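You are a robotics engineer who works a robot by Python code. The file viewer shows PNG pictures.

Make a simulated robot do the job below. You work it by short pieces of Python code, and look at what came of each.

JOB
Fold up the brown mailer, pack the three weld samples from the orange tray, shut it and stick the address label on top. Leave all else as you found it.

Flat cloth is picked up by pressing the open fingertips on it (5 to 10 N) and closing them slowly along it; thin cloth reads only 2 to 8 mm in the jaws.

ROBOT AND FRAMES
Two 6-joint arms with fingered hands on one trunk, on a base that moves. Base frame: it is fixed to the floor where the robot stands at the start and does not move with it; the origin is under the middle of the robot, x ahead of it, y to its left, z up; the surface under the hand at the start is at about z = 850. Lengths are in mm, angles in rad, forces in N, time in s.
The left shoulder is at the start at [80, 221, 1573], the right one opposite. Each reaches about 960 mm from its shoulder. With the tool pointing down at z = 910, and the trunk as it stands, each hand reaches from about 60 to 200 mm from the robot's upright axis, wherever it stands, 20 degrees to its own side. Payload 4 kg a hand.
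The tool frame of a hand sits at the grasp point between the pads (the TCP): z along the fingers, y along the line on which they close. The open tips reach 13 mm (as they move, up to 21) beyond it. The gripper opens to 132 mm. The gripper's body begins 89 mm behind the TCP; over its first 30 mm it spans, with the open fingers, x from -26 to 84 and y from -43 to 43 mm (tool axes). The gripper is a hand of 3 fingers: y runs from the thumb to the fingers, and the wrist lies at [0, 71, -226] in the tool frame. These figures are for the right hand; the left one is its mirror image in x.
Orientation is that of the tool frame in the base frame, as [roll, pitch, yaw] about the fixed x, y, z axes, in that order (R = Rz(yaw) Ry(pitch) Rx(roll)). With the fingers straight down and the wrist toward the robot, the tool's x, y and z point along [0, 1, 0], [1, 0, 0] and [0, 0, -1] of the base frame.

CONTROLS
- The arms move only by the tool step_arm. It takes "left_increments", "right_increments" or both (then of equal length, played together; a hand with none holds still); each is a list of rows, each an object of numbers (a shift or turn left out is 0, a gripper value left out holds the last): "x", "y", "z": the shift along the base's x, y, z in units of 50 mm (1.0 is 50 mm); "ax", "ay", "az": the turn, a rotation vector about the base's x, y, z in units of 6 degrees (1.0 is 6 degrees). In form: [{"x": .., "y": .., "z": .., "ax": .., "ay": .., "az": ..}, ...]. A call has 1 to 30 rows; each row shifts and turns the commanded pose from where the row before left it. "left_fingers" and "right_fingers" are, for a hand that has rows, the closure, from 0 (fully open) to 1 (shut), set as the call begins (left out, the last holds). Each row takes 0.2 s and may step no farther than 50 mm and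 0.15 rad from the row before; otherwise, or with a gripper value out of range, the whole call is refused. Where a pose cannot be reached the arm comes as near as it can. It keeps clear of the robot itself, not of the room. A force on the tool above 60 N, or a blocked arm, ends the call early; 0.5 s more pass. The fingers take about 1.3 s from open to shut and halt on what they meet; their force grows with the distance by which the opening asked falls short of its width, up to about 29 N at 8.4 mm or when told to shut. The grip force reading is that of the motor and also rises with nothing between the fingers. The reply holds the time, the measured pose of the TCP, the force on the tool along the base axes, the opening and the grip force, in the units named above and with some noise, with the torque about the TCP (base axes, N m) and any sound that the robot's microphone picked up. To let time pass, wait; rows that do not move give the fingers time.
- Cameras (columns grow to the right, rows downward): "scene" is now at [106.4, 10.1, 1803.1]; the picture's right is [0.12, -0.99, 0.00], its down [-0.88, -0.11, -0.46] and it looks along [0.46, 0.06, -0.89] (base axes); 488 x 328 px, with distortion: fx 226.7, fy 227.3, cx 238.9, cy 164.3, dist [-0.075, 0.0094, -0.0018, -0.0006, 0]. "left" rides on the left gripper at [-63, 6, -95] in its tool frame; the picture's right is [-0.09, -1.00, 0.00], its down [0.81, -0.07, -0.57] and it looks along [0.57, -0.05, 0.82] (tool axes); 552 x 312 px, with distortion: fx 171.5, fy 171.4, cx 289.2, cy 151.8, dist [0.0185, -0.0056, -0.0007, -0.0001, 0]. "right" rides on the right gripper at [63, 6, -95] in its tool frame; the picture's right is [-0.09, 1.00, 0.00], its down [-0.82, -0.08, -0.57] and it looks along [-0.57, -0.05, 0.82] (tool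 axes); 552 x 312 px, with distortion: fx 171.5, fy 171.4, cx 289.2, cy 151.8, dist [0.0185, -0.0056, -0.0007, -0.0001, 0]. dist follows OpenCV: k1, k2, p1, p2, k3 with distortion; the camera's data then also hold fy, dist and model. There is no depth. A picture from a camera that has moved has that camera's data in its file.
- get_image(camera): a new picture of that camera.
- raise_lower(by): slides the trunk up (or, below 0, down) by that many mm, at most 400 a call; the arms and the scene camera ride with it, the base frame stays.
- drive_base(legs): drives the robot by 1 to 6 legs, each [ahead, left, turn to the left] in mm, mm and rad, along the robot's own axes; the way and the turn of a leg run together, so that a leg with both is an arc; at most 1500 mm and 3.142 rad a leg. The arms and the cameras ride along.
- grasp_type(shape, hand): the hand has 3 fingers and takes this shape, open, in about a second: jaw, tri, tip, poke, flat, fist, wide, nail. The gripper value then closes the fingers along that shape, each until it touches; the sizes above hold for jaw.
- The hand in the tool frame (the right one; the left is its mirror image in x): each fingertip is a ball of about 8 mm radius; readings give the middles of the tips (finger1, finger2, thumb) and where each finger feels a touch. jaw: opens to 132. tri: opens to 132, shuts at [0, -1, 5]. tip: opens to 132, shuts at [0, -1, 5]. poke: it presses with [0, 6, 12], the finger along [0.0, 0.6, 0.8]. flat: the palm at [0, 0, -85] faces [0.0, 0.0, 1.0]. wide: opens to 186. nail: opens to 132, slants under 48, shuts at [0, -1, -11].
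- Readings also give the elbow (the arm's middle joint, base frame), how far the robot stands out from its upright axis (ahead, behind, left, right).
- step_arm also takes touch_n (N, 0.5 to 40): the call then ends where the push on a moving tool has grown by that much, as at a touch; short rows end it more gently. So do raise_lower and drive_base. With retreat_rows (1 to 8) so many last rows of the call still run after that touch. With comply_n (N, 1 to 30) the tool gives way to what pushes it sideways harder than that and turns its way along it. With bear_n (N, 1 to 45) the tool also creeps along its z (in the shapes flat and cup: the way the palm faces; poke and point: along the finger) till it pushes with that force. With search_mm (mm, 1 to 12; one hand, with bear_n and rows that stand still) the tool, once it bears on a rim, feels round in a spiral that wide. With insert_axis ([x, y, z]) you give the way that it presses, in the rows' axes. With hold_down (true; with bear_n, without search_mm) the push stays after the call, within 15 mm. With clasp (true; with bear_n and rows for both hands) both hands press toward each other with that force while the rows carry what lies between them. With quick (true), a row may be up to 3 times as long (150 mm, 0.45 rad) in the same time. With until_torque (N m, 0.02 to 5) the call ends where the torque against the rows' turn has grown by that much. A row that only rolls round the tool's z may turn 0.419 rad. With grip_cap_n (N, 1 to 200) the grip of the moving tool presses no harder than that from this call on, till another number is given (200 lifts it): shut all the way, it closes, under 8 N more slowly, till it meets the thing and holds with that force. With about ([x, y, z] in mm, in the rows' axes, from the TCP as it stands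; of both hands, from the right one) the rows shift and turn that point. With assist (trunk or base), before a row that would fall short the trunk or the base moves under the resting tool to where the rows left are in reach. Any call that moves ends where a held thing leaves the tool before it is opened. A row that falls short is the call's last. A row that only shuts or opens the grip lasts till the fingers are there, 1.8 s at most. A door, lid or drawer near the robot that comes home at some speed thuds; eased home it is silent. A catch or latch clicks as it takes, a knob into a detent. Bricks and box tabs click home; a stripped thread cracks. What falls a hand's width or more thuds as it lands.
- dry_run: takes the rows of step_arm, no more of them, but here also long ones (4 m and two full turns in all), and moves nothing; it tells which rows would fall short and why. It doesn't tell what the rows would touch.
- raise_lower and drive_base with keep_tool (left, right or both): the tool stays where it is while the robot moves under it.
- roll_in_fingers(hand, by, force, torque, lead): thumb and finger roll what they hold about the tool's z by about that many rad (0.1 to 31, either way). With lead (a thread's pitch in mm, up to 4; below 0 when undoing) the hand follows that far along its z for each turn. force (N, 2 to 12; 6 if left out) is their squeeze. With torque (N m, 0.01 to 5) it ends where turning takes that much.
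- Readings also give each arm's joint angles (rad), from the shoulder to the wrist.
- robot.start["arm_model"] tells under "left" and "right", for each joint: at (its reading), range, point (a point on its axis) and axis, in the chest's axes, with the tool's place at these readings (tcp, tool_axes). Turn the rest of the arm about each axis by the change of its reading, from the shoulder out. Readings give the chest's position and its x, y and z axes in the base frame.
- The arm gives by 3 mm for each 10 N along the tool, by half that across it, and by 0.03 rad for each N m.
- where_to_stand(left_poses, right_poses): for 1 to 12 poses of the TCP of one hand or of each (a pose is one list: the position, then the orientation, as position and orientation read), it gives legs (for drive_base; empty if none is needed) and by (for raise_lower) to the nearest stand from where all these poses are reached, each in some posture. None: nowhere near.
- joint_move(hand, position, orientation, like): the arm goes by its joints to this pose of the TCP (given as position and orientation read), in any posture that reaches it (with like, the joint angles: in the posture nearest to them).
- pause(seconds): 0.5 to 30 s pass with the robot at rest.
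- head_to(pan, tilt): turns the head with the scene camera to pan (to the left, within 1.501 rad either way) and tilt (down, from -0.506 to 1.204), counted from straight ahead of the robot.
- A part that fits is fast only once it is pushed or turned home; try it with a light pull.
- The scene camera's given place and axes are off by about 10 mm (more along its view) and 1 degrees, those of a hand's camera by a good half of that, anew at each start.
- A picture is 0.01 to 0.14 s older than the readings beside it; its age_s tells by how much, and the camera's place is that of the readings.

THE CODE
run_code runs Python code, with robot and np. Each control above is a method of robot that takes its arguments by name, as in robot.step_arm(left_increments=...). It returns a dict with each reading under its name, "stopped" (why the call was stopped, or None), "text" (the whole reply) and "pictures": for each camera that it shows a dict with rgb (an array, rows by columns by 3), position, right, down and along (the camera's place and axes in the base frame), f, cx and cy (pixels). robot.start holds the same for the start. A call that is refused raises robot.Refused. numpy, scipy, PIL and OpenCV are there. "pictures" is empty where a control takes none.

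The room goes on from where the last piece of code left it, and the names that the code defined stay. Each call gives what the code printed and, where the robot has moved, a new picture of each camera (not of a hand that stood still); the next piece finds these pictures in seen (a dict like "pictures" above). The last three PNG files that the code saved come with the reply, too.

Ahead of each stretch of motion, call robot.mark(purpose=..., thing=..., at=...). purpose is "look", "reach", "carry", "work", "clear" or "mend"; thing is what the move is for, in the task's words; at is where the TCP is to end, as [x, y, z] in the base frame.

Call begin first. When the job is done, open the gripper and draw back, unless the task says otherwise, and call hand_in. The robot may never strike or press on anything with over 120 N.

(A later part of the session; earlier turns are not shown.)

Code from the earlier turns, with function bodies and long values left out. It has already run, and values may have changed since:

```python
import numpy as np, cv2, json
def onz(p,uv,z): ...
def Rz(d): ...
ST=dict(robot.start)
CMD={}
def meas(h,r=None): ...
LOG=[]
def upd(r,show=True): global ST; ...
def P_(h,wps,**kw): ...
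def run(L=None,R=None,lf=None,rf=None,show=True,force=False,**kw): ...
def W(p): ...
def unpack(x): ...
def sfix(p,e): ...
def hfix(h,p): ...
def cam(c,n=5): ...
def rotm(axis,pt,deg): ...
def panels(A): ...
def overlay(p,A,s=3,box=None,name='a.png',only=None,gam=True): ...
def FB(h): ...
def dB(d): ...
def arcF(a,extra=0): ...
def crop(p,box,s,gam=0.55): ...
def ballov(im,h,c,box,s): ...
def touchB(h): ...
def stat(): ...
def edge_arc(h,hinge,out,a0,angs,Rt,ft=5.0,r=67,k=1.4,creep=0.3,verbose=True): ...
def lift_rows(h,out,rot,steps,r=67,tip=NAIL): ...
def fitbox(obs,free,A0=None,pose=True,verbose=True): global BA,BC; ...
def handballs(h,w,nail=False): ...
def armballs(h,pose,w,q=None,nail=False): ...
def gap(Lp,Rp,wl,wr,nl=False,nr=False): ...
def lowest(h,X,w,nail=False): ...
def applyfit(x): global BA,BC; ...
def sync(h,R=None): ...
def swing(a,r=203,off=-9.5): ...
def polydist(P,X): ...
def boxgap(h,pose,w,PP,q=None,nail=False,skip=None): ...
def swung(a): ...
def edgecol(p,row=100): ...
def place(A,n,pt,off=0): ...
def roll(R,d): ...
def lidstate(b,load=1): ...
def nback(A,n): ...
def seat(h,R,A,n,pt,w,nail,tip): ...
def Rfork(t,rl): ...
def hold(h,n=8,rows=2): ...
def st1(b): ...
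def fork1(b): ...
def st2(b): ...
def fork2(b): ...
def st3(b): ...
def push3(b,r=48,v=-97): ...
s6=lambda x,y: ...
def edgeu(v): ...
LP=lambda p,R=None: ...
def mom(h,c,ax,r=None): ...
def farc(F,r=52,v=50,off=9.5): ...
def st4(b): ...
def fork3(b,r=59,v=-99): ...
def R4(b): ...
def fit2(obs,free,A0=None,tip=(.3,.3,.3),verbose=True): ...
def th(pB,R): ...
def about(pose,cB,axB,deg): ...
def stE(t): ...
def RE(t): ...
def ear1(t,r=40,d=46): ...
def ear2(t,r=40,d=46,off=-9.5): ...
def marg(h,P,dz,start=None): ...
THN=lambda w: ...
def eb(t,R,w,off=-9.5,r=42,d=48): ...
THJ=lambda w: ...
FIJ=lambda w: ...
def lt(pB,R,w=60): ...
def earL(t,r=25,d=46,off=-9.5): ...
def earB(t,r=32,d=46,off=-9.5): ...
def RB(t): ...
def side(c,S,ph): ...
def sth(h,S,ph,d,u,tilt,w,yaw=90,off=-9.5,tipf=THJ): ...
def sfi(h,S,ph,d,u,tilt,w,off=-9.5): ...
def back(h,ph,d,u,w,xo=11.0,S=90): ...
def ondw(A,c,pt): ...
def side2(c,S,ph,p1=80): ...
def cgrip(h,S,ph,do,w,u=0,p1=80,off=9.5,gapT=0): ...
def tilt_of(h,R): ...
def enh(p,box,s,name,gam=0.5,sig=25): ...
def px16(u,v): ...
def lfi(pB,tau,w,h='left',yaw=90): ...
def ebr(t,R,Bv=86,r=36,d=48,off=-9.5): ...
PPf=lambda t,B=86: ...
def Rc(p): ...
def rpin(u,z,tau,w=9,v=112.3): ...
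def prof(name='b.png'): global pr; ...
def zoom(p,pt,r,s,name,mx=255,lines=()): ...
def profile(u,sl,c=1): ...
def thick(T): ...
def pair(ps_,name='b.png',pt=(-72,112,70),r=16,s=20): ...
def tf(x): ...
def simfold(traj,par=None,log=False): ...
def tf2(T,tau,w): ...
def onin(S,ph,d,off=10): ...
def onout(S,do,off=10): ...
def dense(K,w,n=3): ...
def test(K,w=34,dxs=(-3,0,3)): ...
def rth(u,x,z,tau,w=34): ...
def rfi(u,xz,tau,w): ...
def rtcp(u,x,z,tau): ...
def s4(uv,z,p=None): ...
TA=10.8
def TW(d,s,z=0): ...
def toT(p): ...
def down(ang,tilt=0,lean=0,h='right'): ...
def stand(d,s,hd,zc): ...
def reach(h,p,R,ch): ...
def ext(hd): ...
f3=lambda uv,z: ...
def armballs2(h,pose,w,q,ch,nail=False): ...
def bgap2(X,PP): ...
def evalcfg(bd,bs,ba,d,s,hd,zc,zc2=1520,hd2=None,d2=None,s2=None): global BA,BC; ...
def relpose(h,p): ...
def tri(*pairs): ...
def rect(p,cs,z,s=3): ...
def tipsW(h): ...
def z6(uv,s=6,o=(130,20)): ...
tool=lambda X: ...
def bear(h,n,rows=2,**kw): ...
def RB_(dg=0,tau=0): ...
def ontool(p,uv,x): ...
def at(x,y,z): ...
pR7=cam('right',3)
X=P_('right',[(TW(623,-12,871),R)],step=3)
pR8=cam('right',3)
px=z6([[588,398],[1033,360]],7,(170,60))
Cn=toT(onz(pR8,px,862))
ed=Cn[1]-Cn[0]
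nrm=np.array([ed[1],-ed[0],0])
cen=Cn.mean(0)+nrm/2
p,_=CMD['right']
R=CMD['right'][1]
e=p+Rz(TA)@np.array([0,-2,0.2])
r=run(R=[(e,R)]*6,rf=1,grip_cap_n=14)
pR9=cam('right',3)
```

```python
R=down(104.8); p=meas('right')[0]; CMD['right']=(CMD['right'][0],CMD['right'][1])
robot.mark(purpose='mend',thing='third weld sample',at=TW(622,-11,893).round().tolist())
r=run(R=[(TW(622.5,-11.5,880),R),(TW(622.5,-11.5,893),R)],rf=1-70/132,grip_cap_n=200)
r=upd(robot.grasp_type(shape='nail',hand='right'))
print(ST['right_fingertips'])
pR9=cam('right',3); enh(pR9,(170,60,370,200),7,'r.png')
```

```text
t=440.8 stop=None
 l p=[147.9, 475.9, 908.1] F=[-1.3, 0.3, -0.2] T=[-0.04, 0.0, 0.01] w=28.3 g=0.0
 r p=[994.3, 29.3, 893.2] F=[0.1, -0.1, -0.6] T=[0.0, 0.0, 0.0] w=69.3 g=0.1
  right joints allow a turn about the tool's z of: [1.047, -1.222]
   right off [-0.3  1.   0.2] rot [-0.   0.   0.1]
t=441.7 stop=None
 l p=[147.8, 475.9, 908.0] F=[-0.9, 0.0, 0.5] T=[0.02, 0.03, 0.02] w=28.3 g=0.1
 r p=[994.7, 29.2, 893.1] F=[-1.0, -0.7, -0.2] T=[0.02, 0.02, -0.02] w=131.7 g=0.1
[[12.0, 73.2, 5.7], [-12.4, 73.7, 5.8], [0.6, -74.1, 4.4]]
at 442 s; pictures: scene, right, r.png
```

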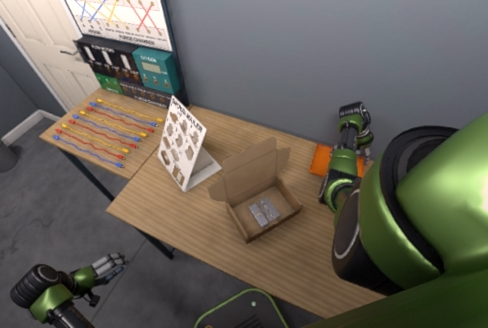

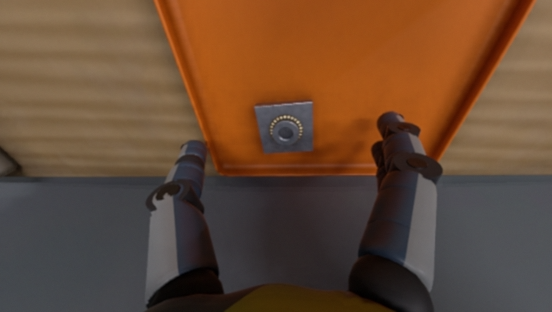

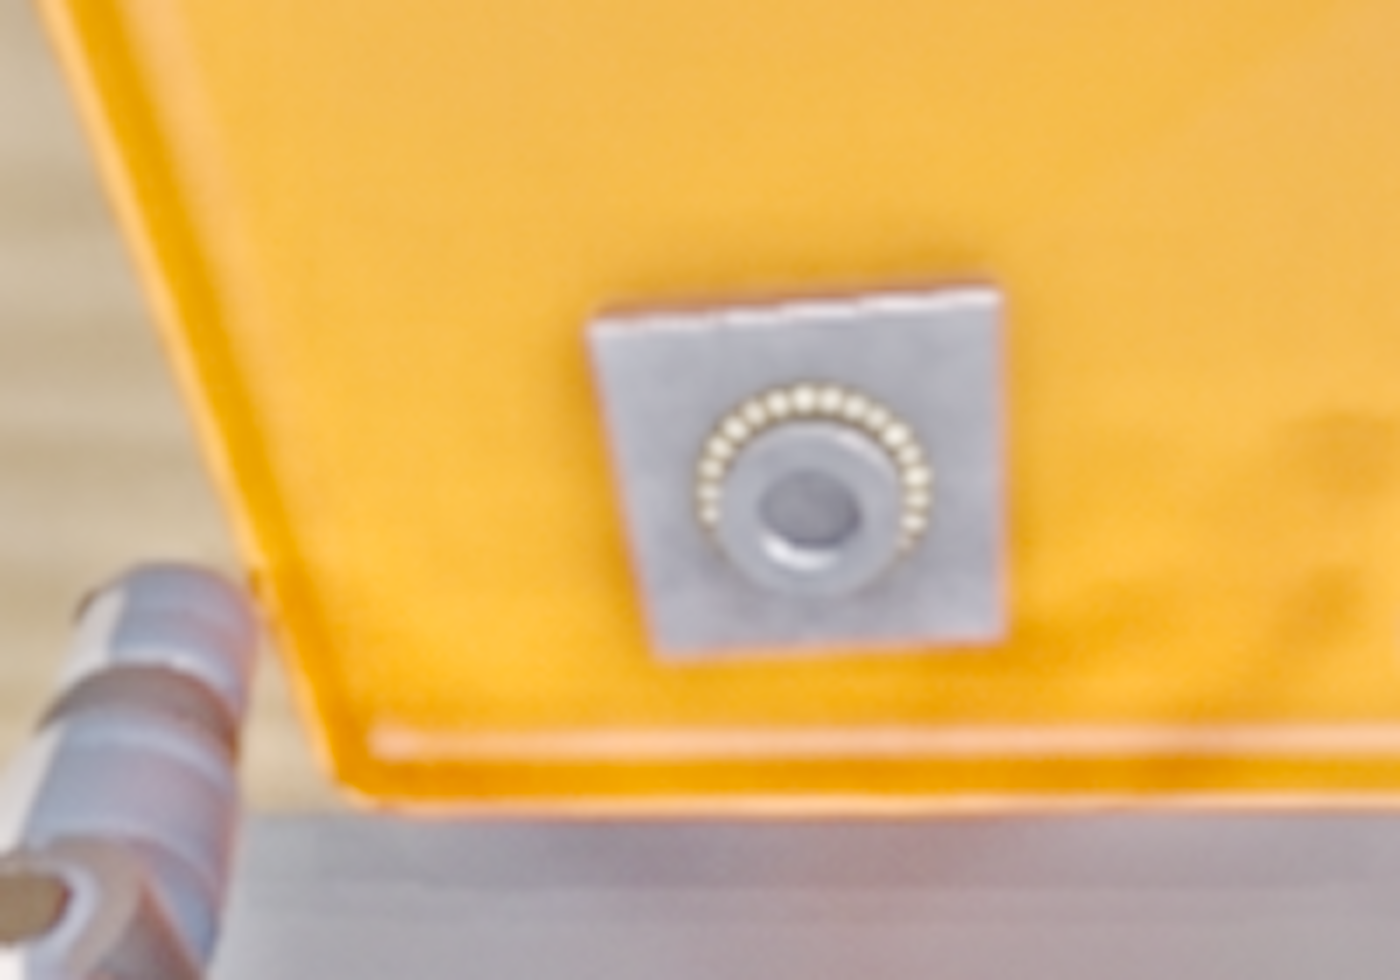

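```python
Cn=toT(onz(pR9,z6([[588,322],[1002,288],[1003,637],[657,660]],7,(170,60)),862)); print(Cn.mean(0))
R=down(104.8)
robot.mark(purpose='reach',thing='third weld sample',at=TW(622.5,-13,853).round().tolist())
X=P_('right',[(TW(622.5,-13,884),R)],n=3)+[(TW(622.5,-13,876),R),(TW(622.5,-13,868),R),(TW(622.5,-13,862),R)]
r=run(R=X,rf=1-55/132); print(toT(tipsW('right')),ST['right_fingertips'])
pR9=cam('right',3); enh(pR9,(170,80,370,220),7,'r.png')
```

```text
[623.4 -11.9 862. ]
t=443.7 stop=None
 l p=[147.8, 475.9, 908.0] F=[-0.1, 0.0, 0.2] T=[-0.01, -0.02, -0.05] w=28.3 g=0.0
 r p=[995.2, 28.2, 862.9] F=[-0.2, 1.0, -0.1] T=[-0.01, -0.01, -0.01] w=54.8 g=0.1
  right joints allow a turn about the tool's z of: [0.698, -1.222]
   right off [0.3 1.3 0.9] rot [-0.   0.   0.1]
[[608.5  17.2 869. ]
 [632.7  18.5 869.7]
 [625.  -40.5 870.9]] [[12.4, 29.9, -6.1], [-11.8, 29.5, -6.8], [0.1, -28.8, -8.0]]
at 444 s; pictures: scene, right, r.png
```

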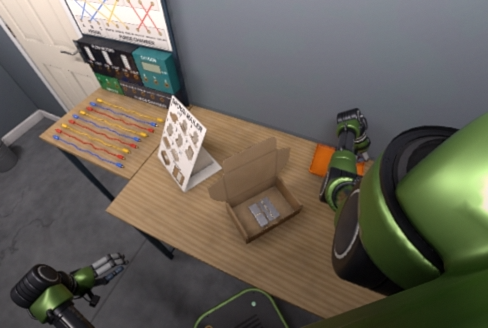

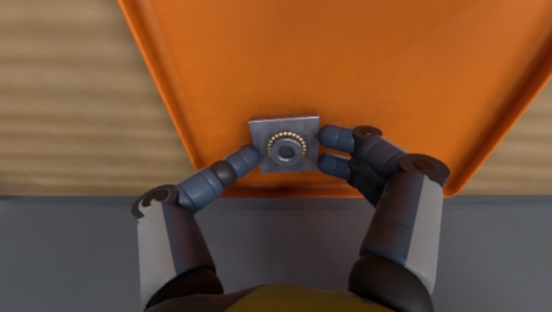

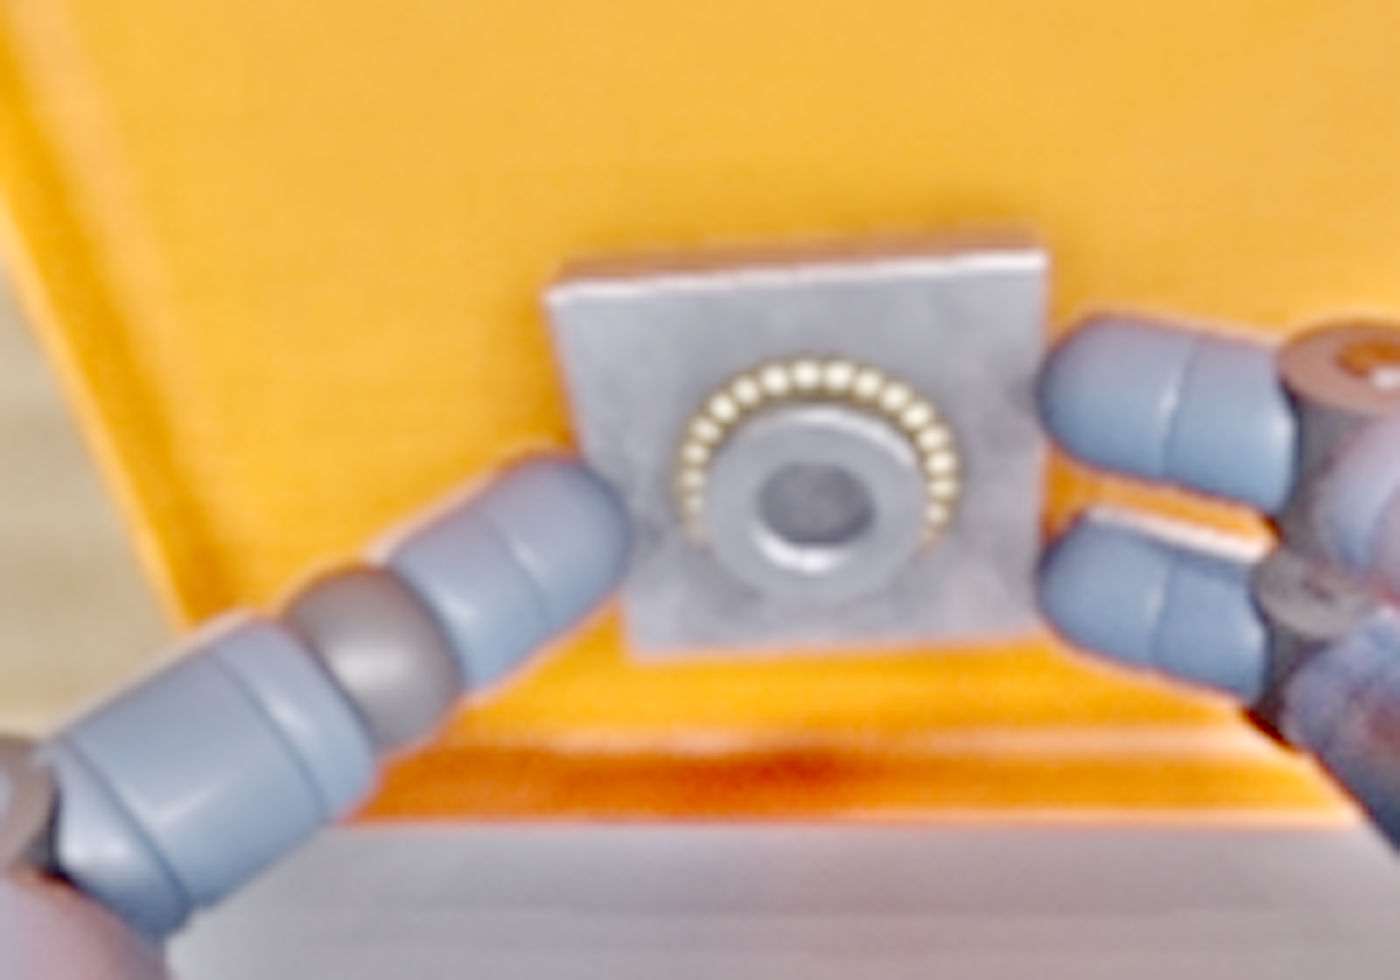

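```python
r=upd(robot.pause(seconds=0.5)); print(toT(tipsW('right')),ST['right_fingertips'])
pR9=cam('right',3); enh(pR9,(170,80,370,220),7,'r.png')
```

```text
t=444.2 stop=None
 l p=[147.8, 475.9, 908.0] F=[0.3, 0.0, 0.9] T=[-0.01, 0.05, -0.01] w=28.3 g=0.0
 r p=[995.3, 28.7, 863.0] F=[0.3, 0.1, -1.0] T=[0.03, -0.02, -0.02] w=55.0 g=0.0
  left_mean force: [0.32, -0.24, -0.26]
  right_mean force: [-0.12, 0.1, -0.18]
[[608.8  22.6 869.3]
 [632.8  24.2 869. ]
 [626.3 -48.  870.3]] [[12.0, 34.8, -6.3], [-12.1, 34.7, -6.0], [-0.4, -36.8, -7.3]]
at 444 s; pictures: scene, r.png
```

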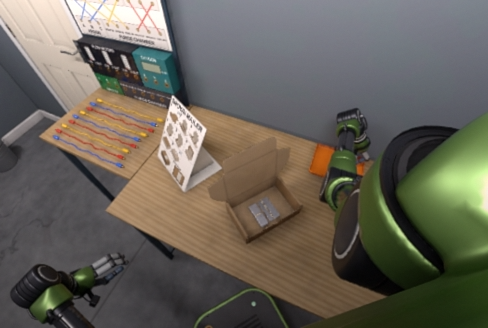

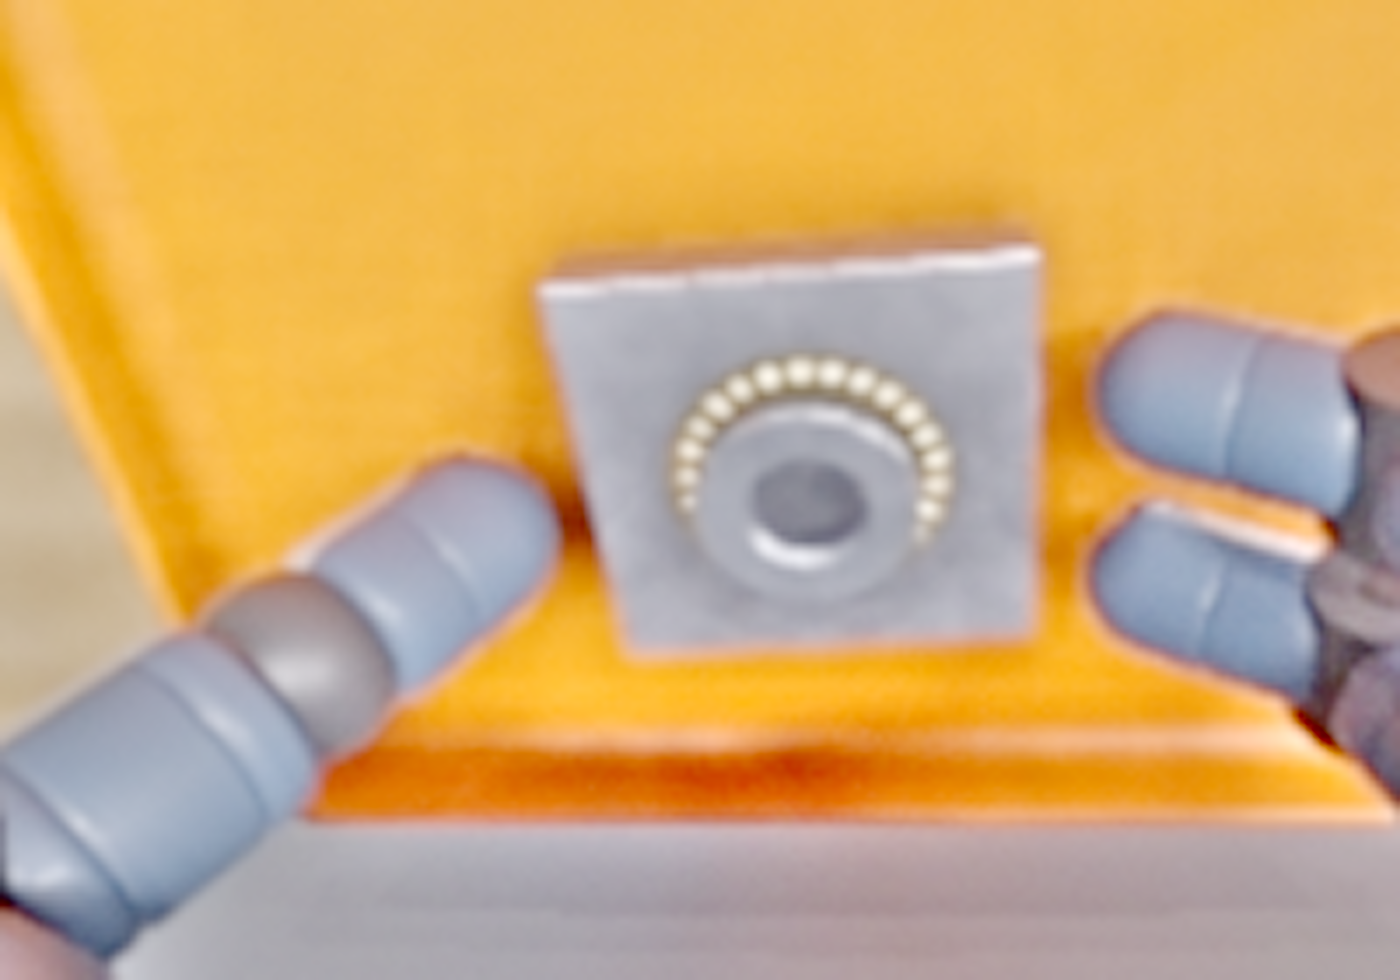

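```python
R=down(104.8)
r=run(R=[(TW(623,-13.5,858),R)],show=False)
r=run(R=P_('right',[(TW(623,-13.5,848),R)],step=2),rf=1-50/132,grip_cap_n=10,touch_n=3); print(toT(tipsW('right')),ST['right_fingertips'])
r=bear('right',3,rows=3); print(toT(tipsW('right')),ST['right_fingertips'])
pR9=cam('right',3); enh(pR9,(170,80,370,220),7,'r.png')
```

```text
t=446.6 stop=stopped in row 5 (right hand): the force on the tool changed by as much as was asked; the commanded pose now lies on the row's line, as far along as the tool got
 l p=[148.1, 476.0, 907.9] F=[-0.9, 0.0, 0.1] T=[0.03, -0.01, 0.02] w=28.3 g=0.0
 r p=[996.8, 26.9, 854.1] F=[-0.3, 1.0, 0.5] T=[-0.03, -0.01, 0.01] w=49.8 g=0.1
  right_touch: [None, None, [0.3, -35.1, -0.1]]
  right joints allow a turn about the tool's z of: [0.698, -1.222]
  stopped in row 5 (right hand): the force on the tool changed by as much as was asked; the commanded pose now lies on the row's line, as far along as the tool got
   right off [1.3 0.4 6.1] rot [-0.1  0.   0.1]
[[610.5  18.  863.4]
 [634.5  20.5 862.6]
 [626.7 -47.8 865.8]] [[11.6, 32.2, -9.3], [-12.5, 33.0, -8.6], [0.2, -34.6, -11.6]]
t=447.4 stop=None
 l p=[147.4, 475.9, 907.9] F=[-0.1, -0.5, 0.1] T=[0.02, 0.01, 0.02] w=28.3 g=0.0
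 r p=[994.9, 26.4, 853.3] F=[0.2, 0.9, 3.6] T=[-0.11, -0.02, -0.03] w=50.2 g=0.0
  left_mean force: [0.13, 0.33, 0.34]
  right_mean force: [0.11, 0.26, 1.71]
  right_touch: [None, None, [0.7, -34.4, -0.3]]
  right joints allow a turn about the tool's z of: [0.698, -1.222]
[[608.5  17.8 862.5]
 [632.5  20.4 861.9]
 [624.9 -48.3 863.7]] [[11.6, 32.2, -9.3], [-12.5, 33.0, -8.6], [0.0, -34.9, -10.3]]
at 447 s; pictures: scene, right, r.png
```

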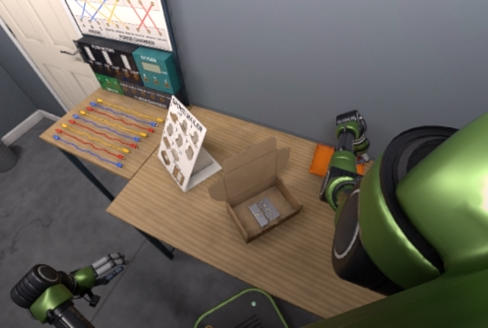

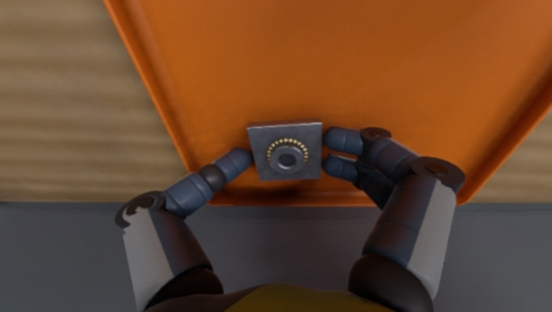

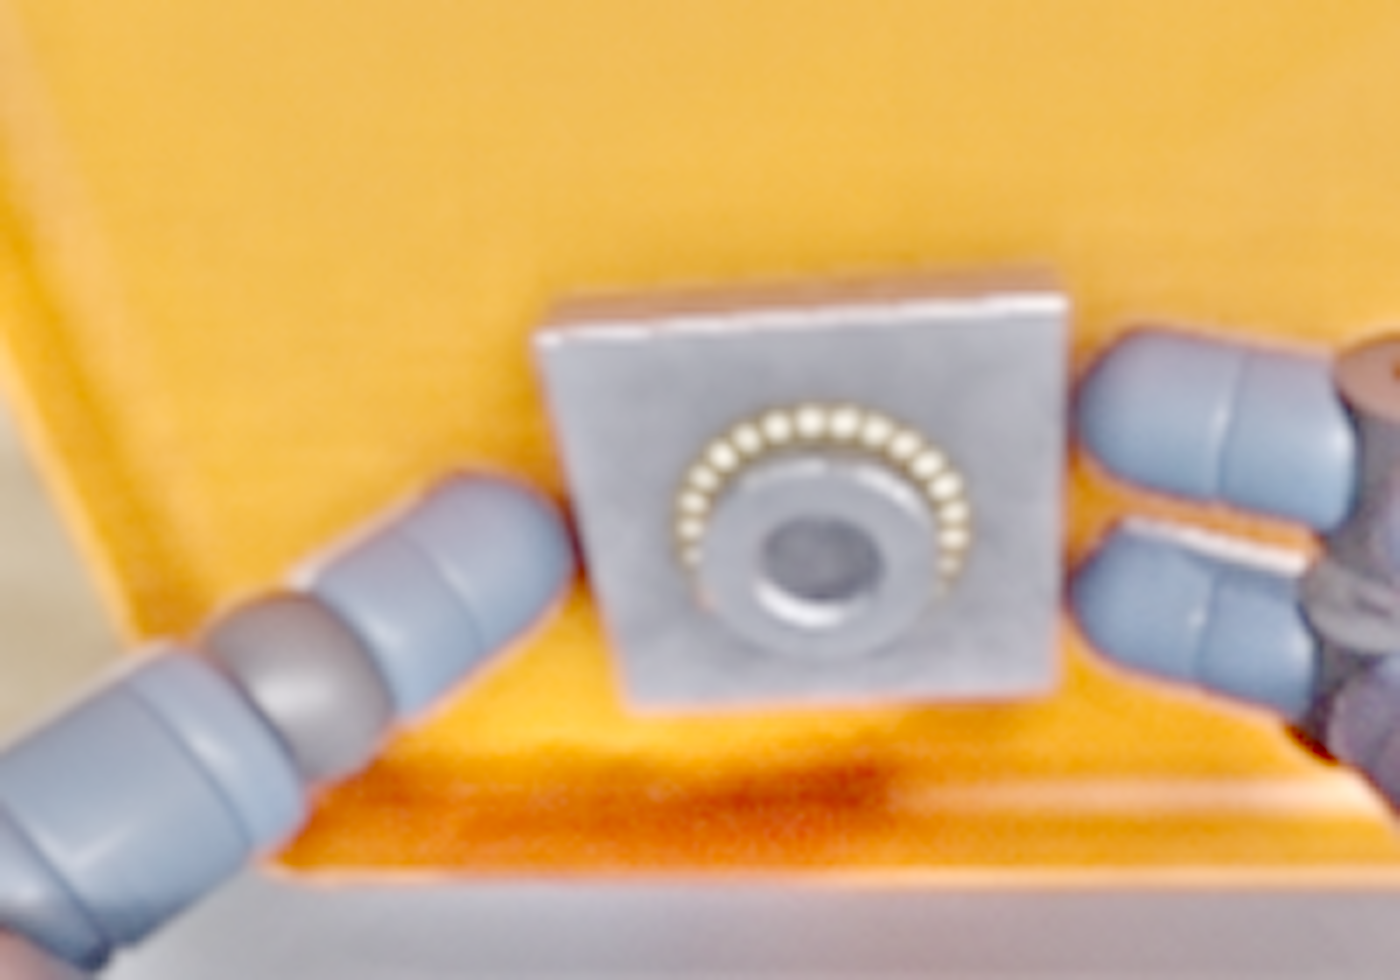

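```python
r=bear('right',4,rows=6,right_fingers=1,grip_cap_n=8); print(toT(tipsW('right')),ST['right_fingertips'])
pR9=cam('right',3); enh(pR9,(170,80,370,220),7,'r.png')
```

```text
t=450.1 stop=None
 l p=[147.4, 476.0, 907.9] F=[-0.7, -0.1, -0.3] T=[-0.02, -0.03, 0.04] w=28.3 g=0.1
 r p=[996.4, 27.4, 851.8] F=[0.2, 0.7, 4.2] T=[-0.04, -0.03, 0.04] w=44.2 g=8.2
  left_mean force: [-0.08, 0.27, 0.25]
  right_mean force: [-0.13, 0.82, 4.53]
  right_touch: [[12.3, 23.1, -10.0], [-11.6, 22.8, -9.8], [-0.3, -26.5, -7.5]]
  right joints allow a turn about the tool's z of: [0.698, -1.222]
[[609.8  16.2 862.7]
 [633.8  17.7 863.1]
 [626.6 -43.8 864.1]] [[12.0, 29.9, -10.9], [-12.0, 29.7, -11.2], [-0.3, -31.1, -12.3]]
at 450 s; pictures: scene, right, r.png
```

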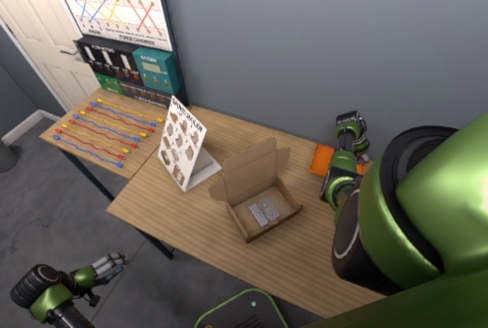

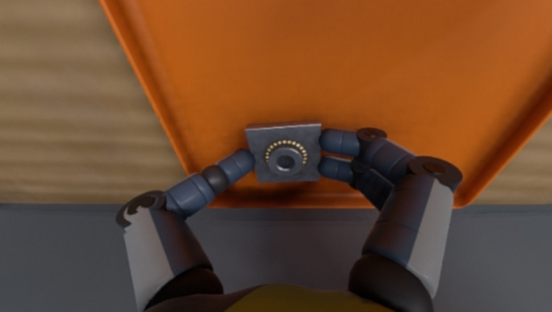

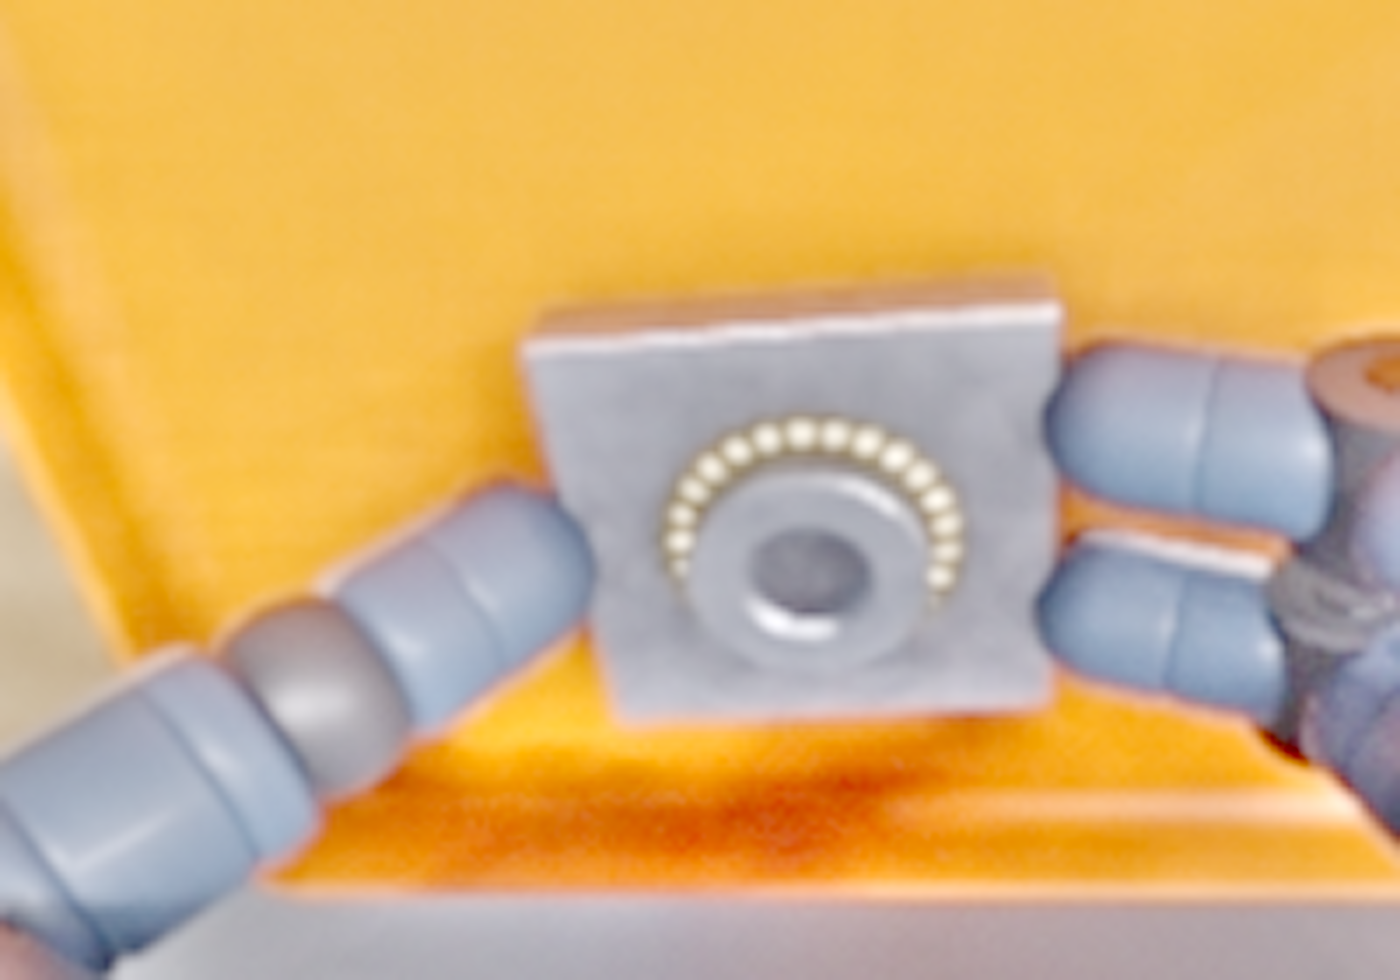

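```python
p,R=CMD['right']
robot.mark(purpose='carry',thing='third weld sample',at=W((0,20,20)).round().tolist())
X=[(p+[0,0,z],R) for z in (3,8,15,23,31)]
r=run(R=X); print(toT(tipsW('right')),ST['right_fingertips'])
pR9=cam('right',3); enh(pR9,(170,80,370,220),7,'r.png')
```

```text
t=451.4 stop=stopped in row 5 (right hand): the held thing left the tool; the commanded pose is now the measured one
 l p=[147.8, 475.9, 908.0] F=[-0.3, 1.1, 0.2] T=[-0.02, 0.01, -0.02] w=28.3 g=0.1
 r p=[995.7, 26.4, 864.9] F=[1.0, -0.4, -0.5] T=[0.01, -0.02, -0.02] w=24.3 g=0.2
  right joints allow a turn about the tool's z of: [0.873, -1.222]
  stopped in row 5 (right hand): the held thing left the tool; the commanded pose is now the measured one
   right off [ -0.7  -1.  -17.9] rot [ 0.1 -0.  -0.1]
[[609.    5.9 875.7]
 [634.4   5.3 876.7]
 [624.7 -35.9 876.4]] [[12.8, 20.5, -10.8], [-12.5, 18.1, -11.8], [0.1, -22.3, -11.5]]
at 452 s; pictures: scene, right, r.png
```

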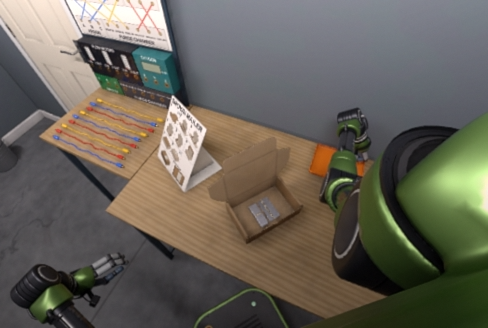

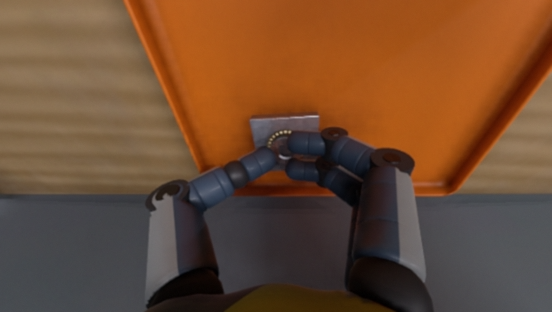

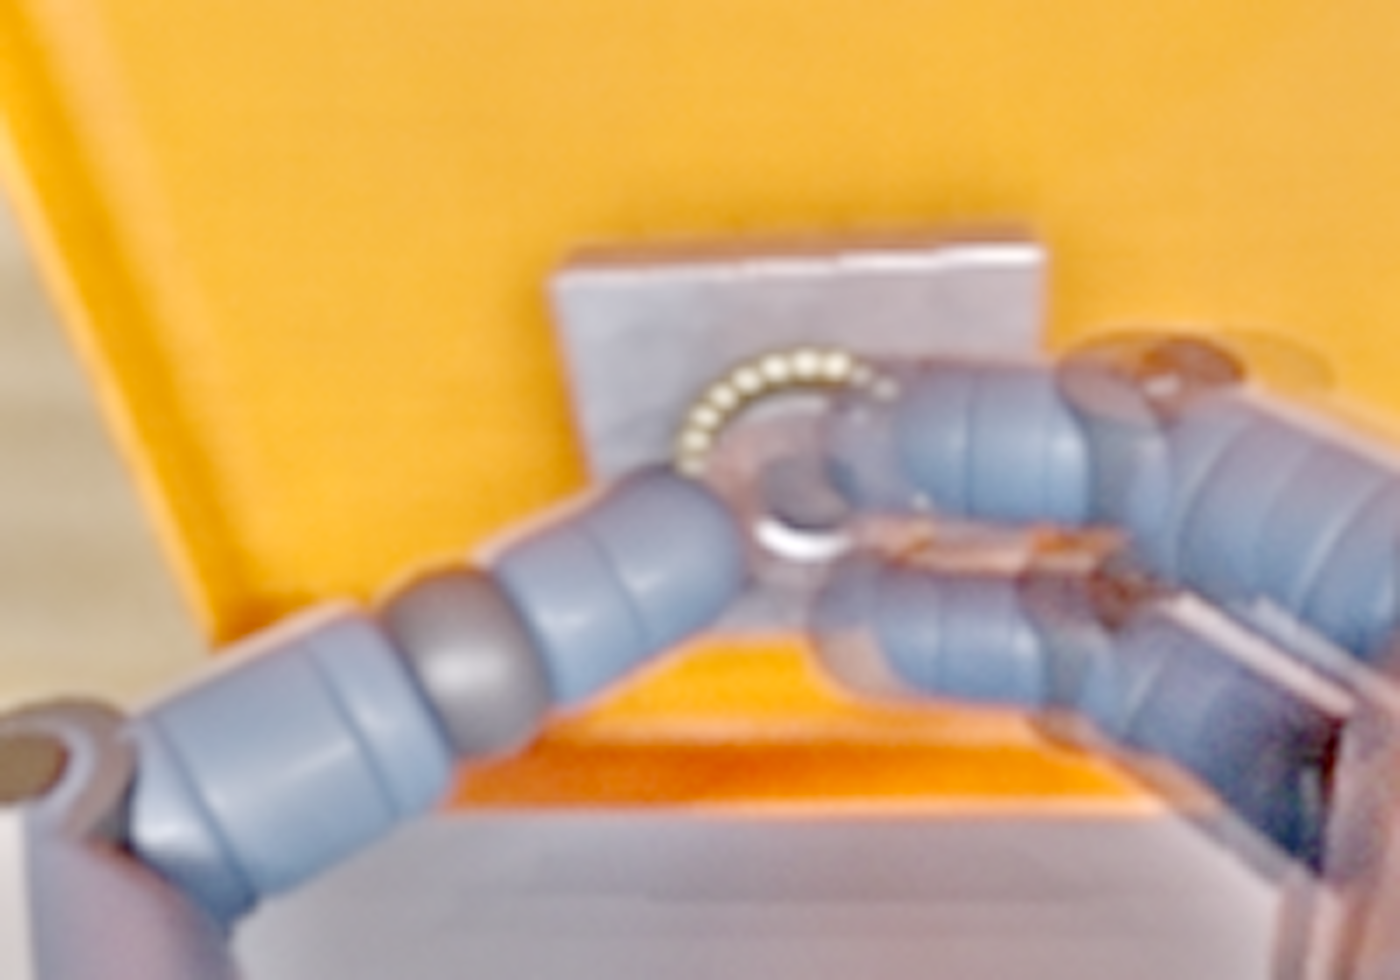

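```python
rows=[]
for r in LOG:
    for h in ('left','right'):
        t=r.get(h+'_touch')
        if not t: continue
        n=sum(x is not None for x in t)
        for i,x in enumerate(t):
            if x is None: continue
            o=np.array(x)-np.array(r[h+'_fingertips'][i])
            if np.linalg.norm(o)<16: rows.append((i,r[h+'_shape']=='nail',n,*o,np.linalg.norm(r[h+'_contact_force']),r[h+'_grasp_force'],r[h+'_gripper_width']))
D=np.array(rows,float); print(len(D))
for nm,m,sg in (('thumb',D[:,0]==2,1),('finger',D[:,0]<2,-1)):
    E=D[m&(D[:,1]==0)&(D[:,7]<1)]
    ang=np.degrees(np.arctan2(sg*E[:,4],E[:,5])); rad=np.hypot(E[:,4],E[:,5])
    print(nm)
    for a in range(-120,121,20):
        k=(abs(ang-a)<=10)&(abs(E[:,3])<5)
        if k.sum(): 
            lo=k&(E[:,6]<4); hi=k&(E[:,6]>=4)
            print('  inward angle',a,'light n',lo.sum(),'r',np.round(rad[lo].mean(),1) if lo.sum() else None,'| loaded n',hi.sum(),'r',np.round(rad[hi].mean(),1) if hi.sum() else None)
p=cam('right',3); enh(p,(170,80,370,220),7,'r.png')
```

```text
537
thumb
  inward angle -60 light n 0 r None | loaded n 8 r 8.3
  inward angle -40 light n 0 r None | loaded n 5 r 9.2
  inward angle -20 light n 9 r 10.3 | loaded n 6 r 10.3
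  inward angle 0 light n 1 r 12.6 | loaded n 9 r 10.9
  inward angle 20 light n 1 r 8.1 | loaded n 1 r 4.0
  inward angle 40 light n 3 r 7.4 | loaded n 0 r None
  inward angle 60 light n 6 r 7.8 | loaded n 2 r 5.7
  inward angle 80 light n 3 r 7.8 | loaded n 1 r 7.0
  inward angle 100 light n 2 r 8.5 | loaded n 0 r None
finger
  inward angle -20 light n 0 r None | loaded n 1 r 7.5
  inward angle 0 light n 8 r 9.5 | loaded n 9 r 7.8
  inward angle 20 light n 5 r 7.8 | loaded n 22 r 6.7
  inward angle 40 light n 2 r 7.6 | loaded n 9 r 6.2
  inward angle 60 light n 1 r 7.2 | loaded n 1 r 5.2
at 452 s; pictures: r.png
```

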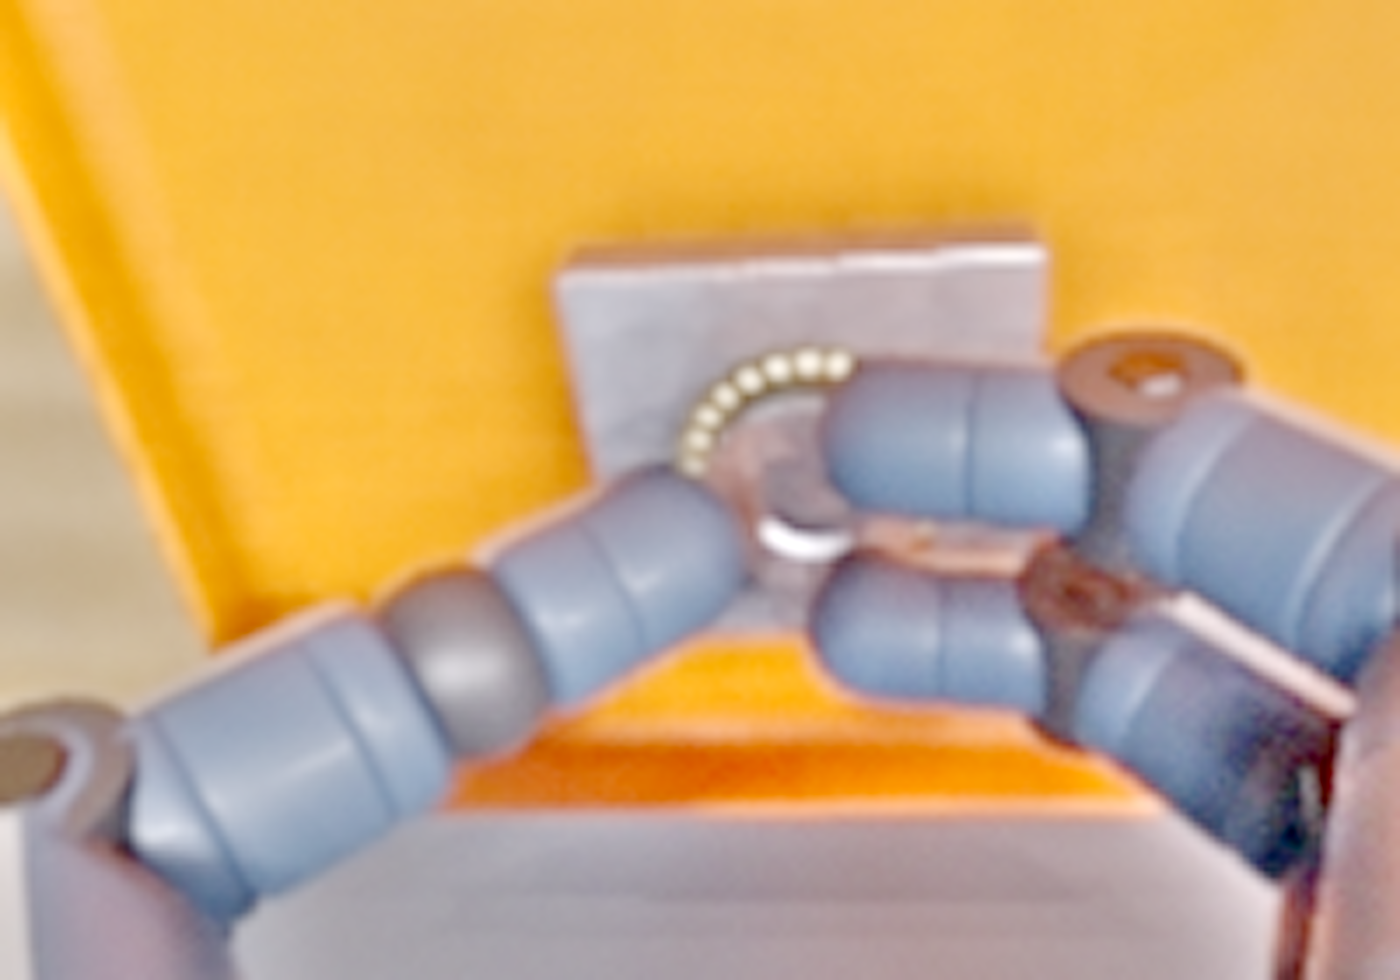

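```python
px=z6([[553,280],[1045,250]],7,(170,80)); Cn=toT(onz(p,px,862)); ed=Cn[1]-Cn[0]; nrm=np.array([ed[1],-ed[0],0]); cen=Cn.mean(0)+nrm/2; print(cen,np.linalg.norm(ed),np.degrees(np.arctan2(ed[1],ed[0])))
R=down(104.5)
robot.mark(purpose='mend',thing='third weld sample',at=TW(623,-13.5,856).round().tolist())
X=[(TW(623,-13.5,z),R) for z in (868,868,867,863,859,856.3)]
r=run(R=X,rf=1-51/132,grip_cap_n=200); print(toT(tipsW('right')),ST['right_fingertips'])
pR9=cam('right',3); enh(pR9,(170,80,370,220),7,'r.png')
```

```text
[622.5 -13.6 862. ] 48.17815807306733 93.21255346402887
t=454.1 stop=None
 l p=[147.8, 475.9, 908.0] F=[0.2, -0.7, -0.1] T=[-0.02, -0.01, 0.0] w=28.3 g=0.1
 r p=[995.9, 26.6, 856.7] F=[-0.3, 0.0, 0.3] T=[0.02, -0.01, -0.01] w=50.7 g=0.1
  right joints allow a turn about the tool's z of: [0.698, -1.222]
   right off [0.4 0.1 0.4] rot [ 0.   0.  -0.2]
[[609.6  19.3 866.2]
 [633.   20.7 865.2]
 [625.6 -47.7 866.3]] [[11.8, 33.5, -9.5], [-11.6, 33.5, -8.5], [-0.1, -34.3, -9.6]]
at 454 s; pictures: scene, right, r.png
```

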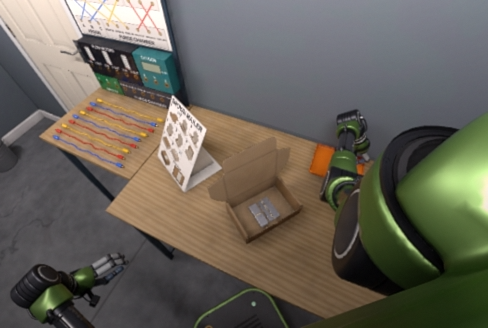

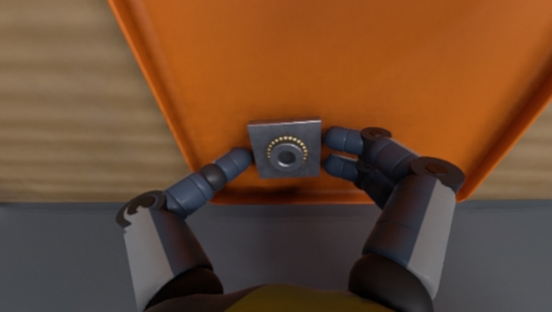

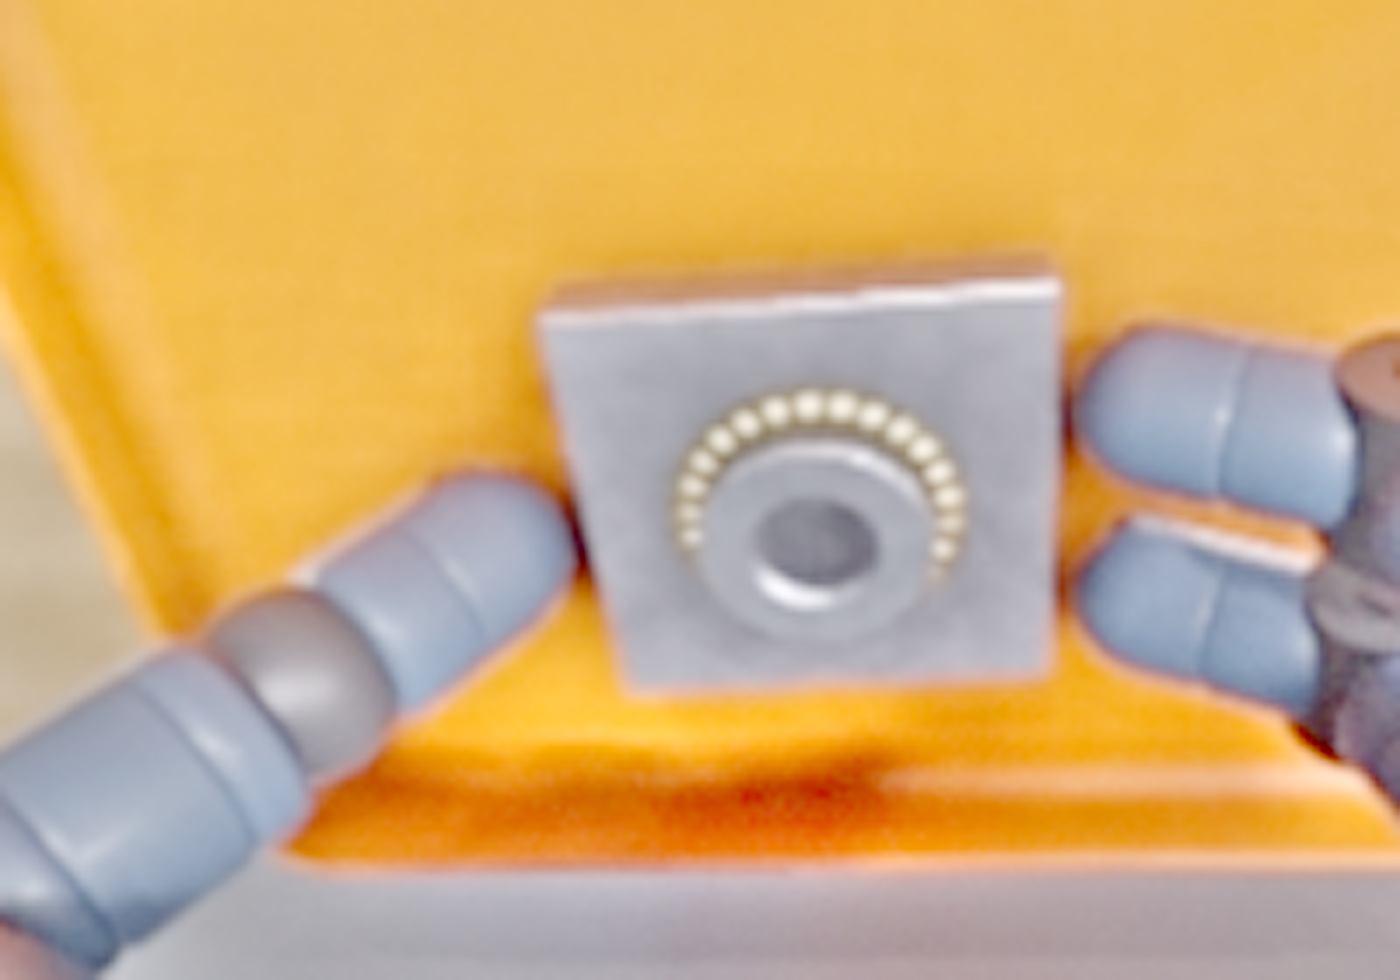

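```python
R=CMD['right'][1]; e=CMD['right'][0]+[0,0,-0.8]
r=run(R=[(e,R)]*5,rf=1,grip_cap_n=12); print(toT(tipsW('right')),ST['right_fingertips'])
pR9=cam('right',3); enh(pR9,(170,80,370,220),7,'r.png')
```

```text
t=455.5 stop=None
 l p=[147.5, 476.0, 907.9] F=[-0.2, -0.2, -0.4] T=[-0.01, 0.01, 0.05] w=28.3 g=0.2
 r p=[996.0, 26.5, 857.5] F=[-0.4, 1.7, 3.4] T=[-0.02, -0.03, -0.01] w=39.1 g=5.1
  left_mean force: [-0.26, 0.02, -0.02]
  right_mean force: [-0.07, 1.53, 2.51]
  right_touch: [[13.6, 23.3, -4.2], [-10.2, 23.5, -3.9], [-1.5, -25.2, -4.6]]
  right joints allow a turn about the tool's z of: [0.698, -1.222]
   right off [0.5 0.  2. ] rot [ 0.   0.  -0.2]
[[609.3  12.4 868.5]
 [633.7  14.1 868.7]
 [625.3 -39.6 871.1]] [[12.6, 26.8, -11.0], [-11.9, 27.0, -11.2], [-0.2, -26.1, -13.6]]
at 456 s; pictures: scene, right, r.png
```

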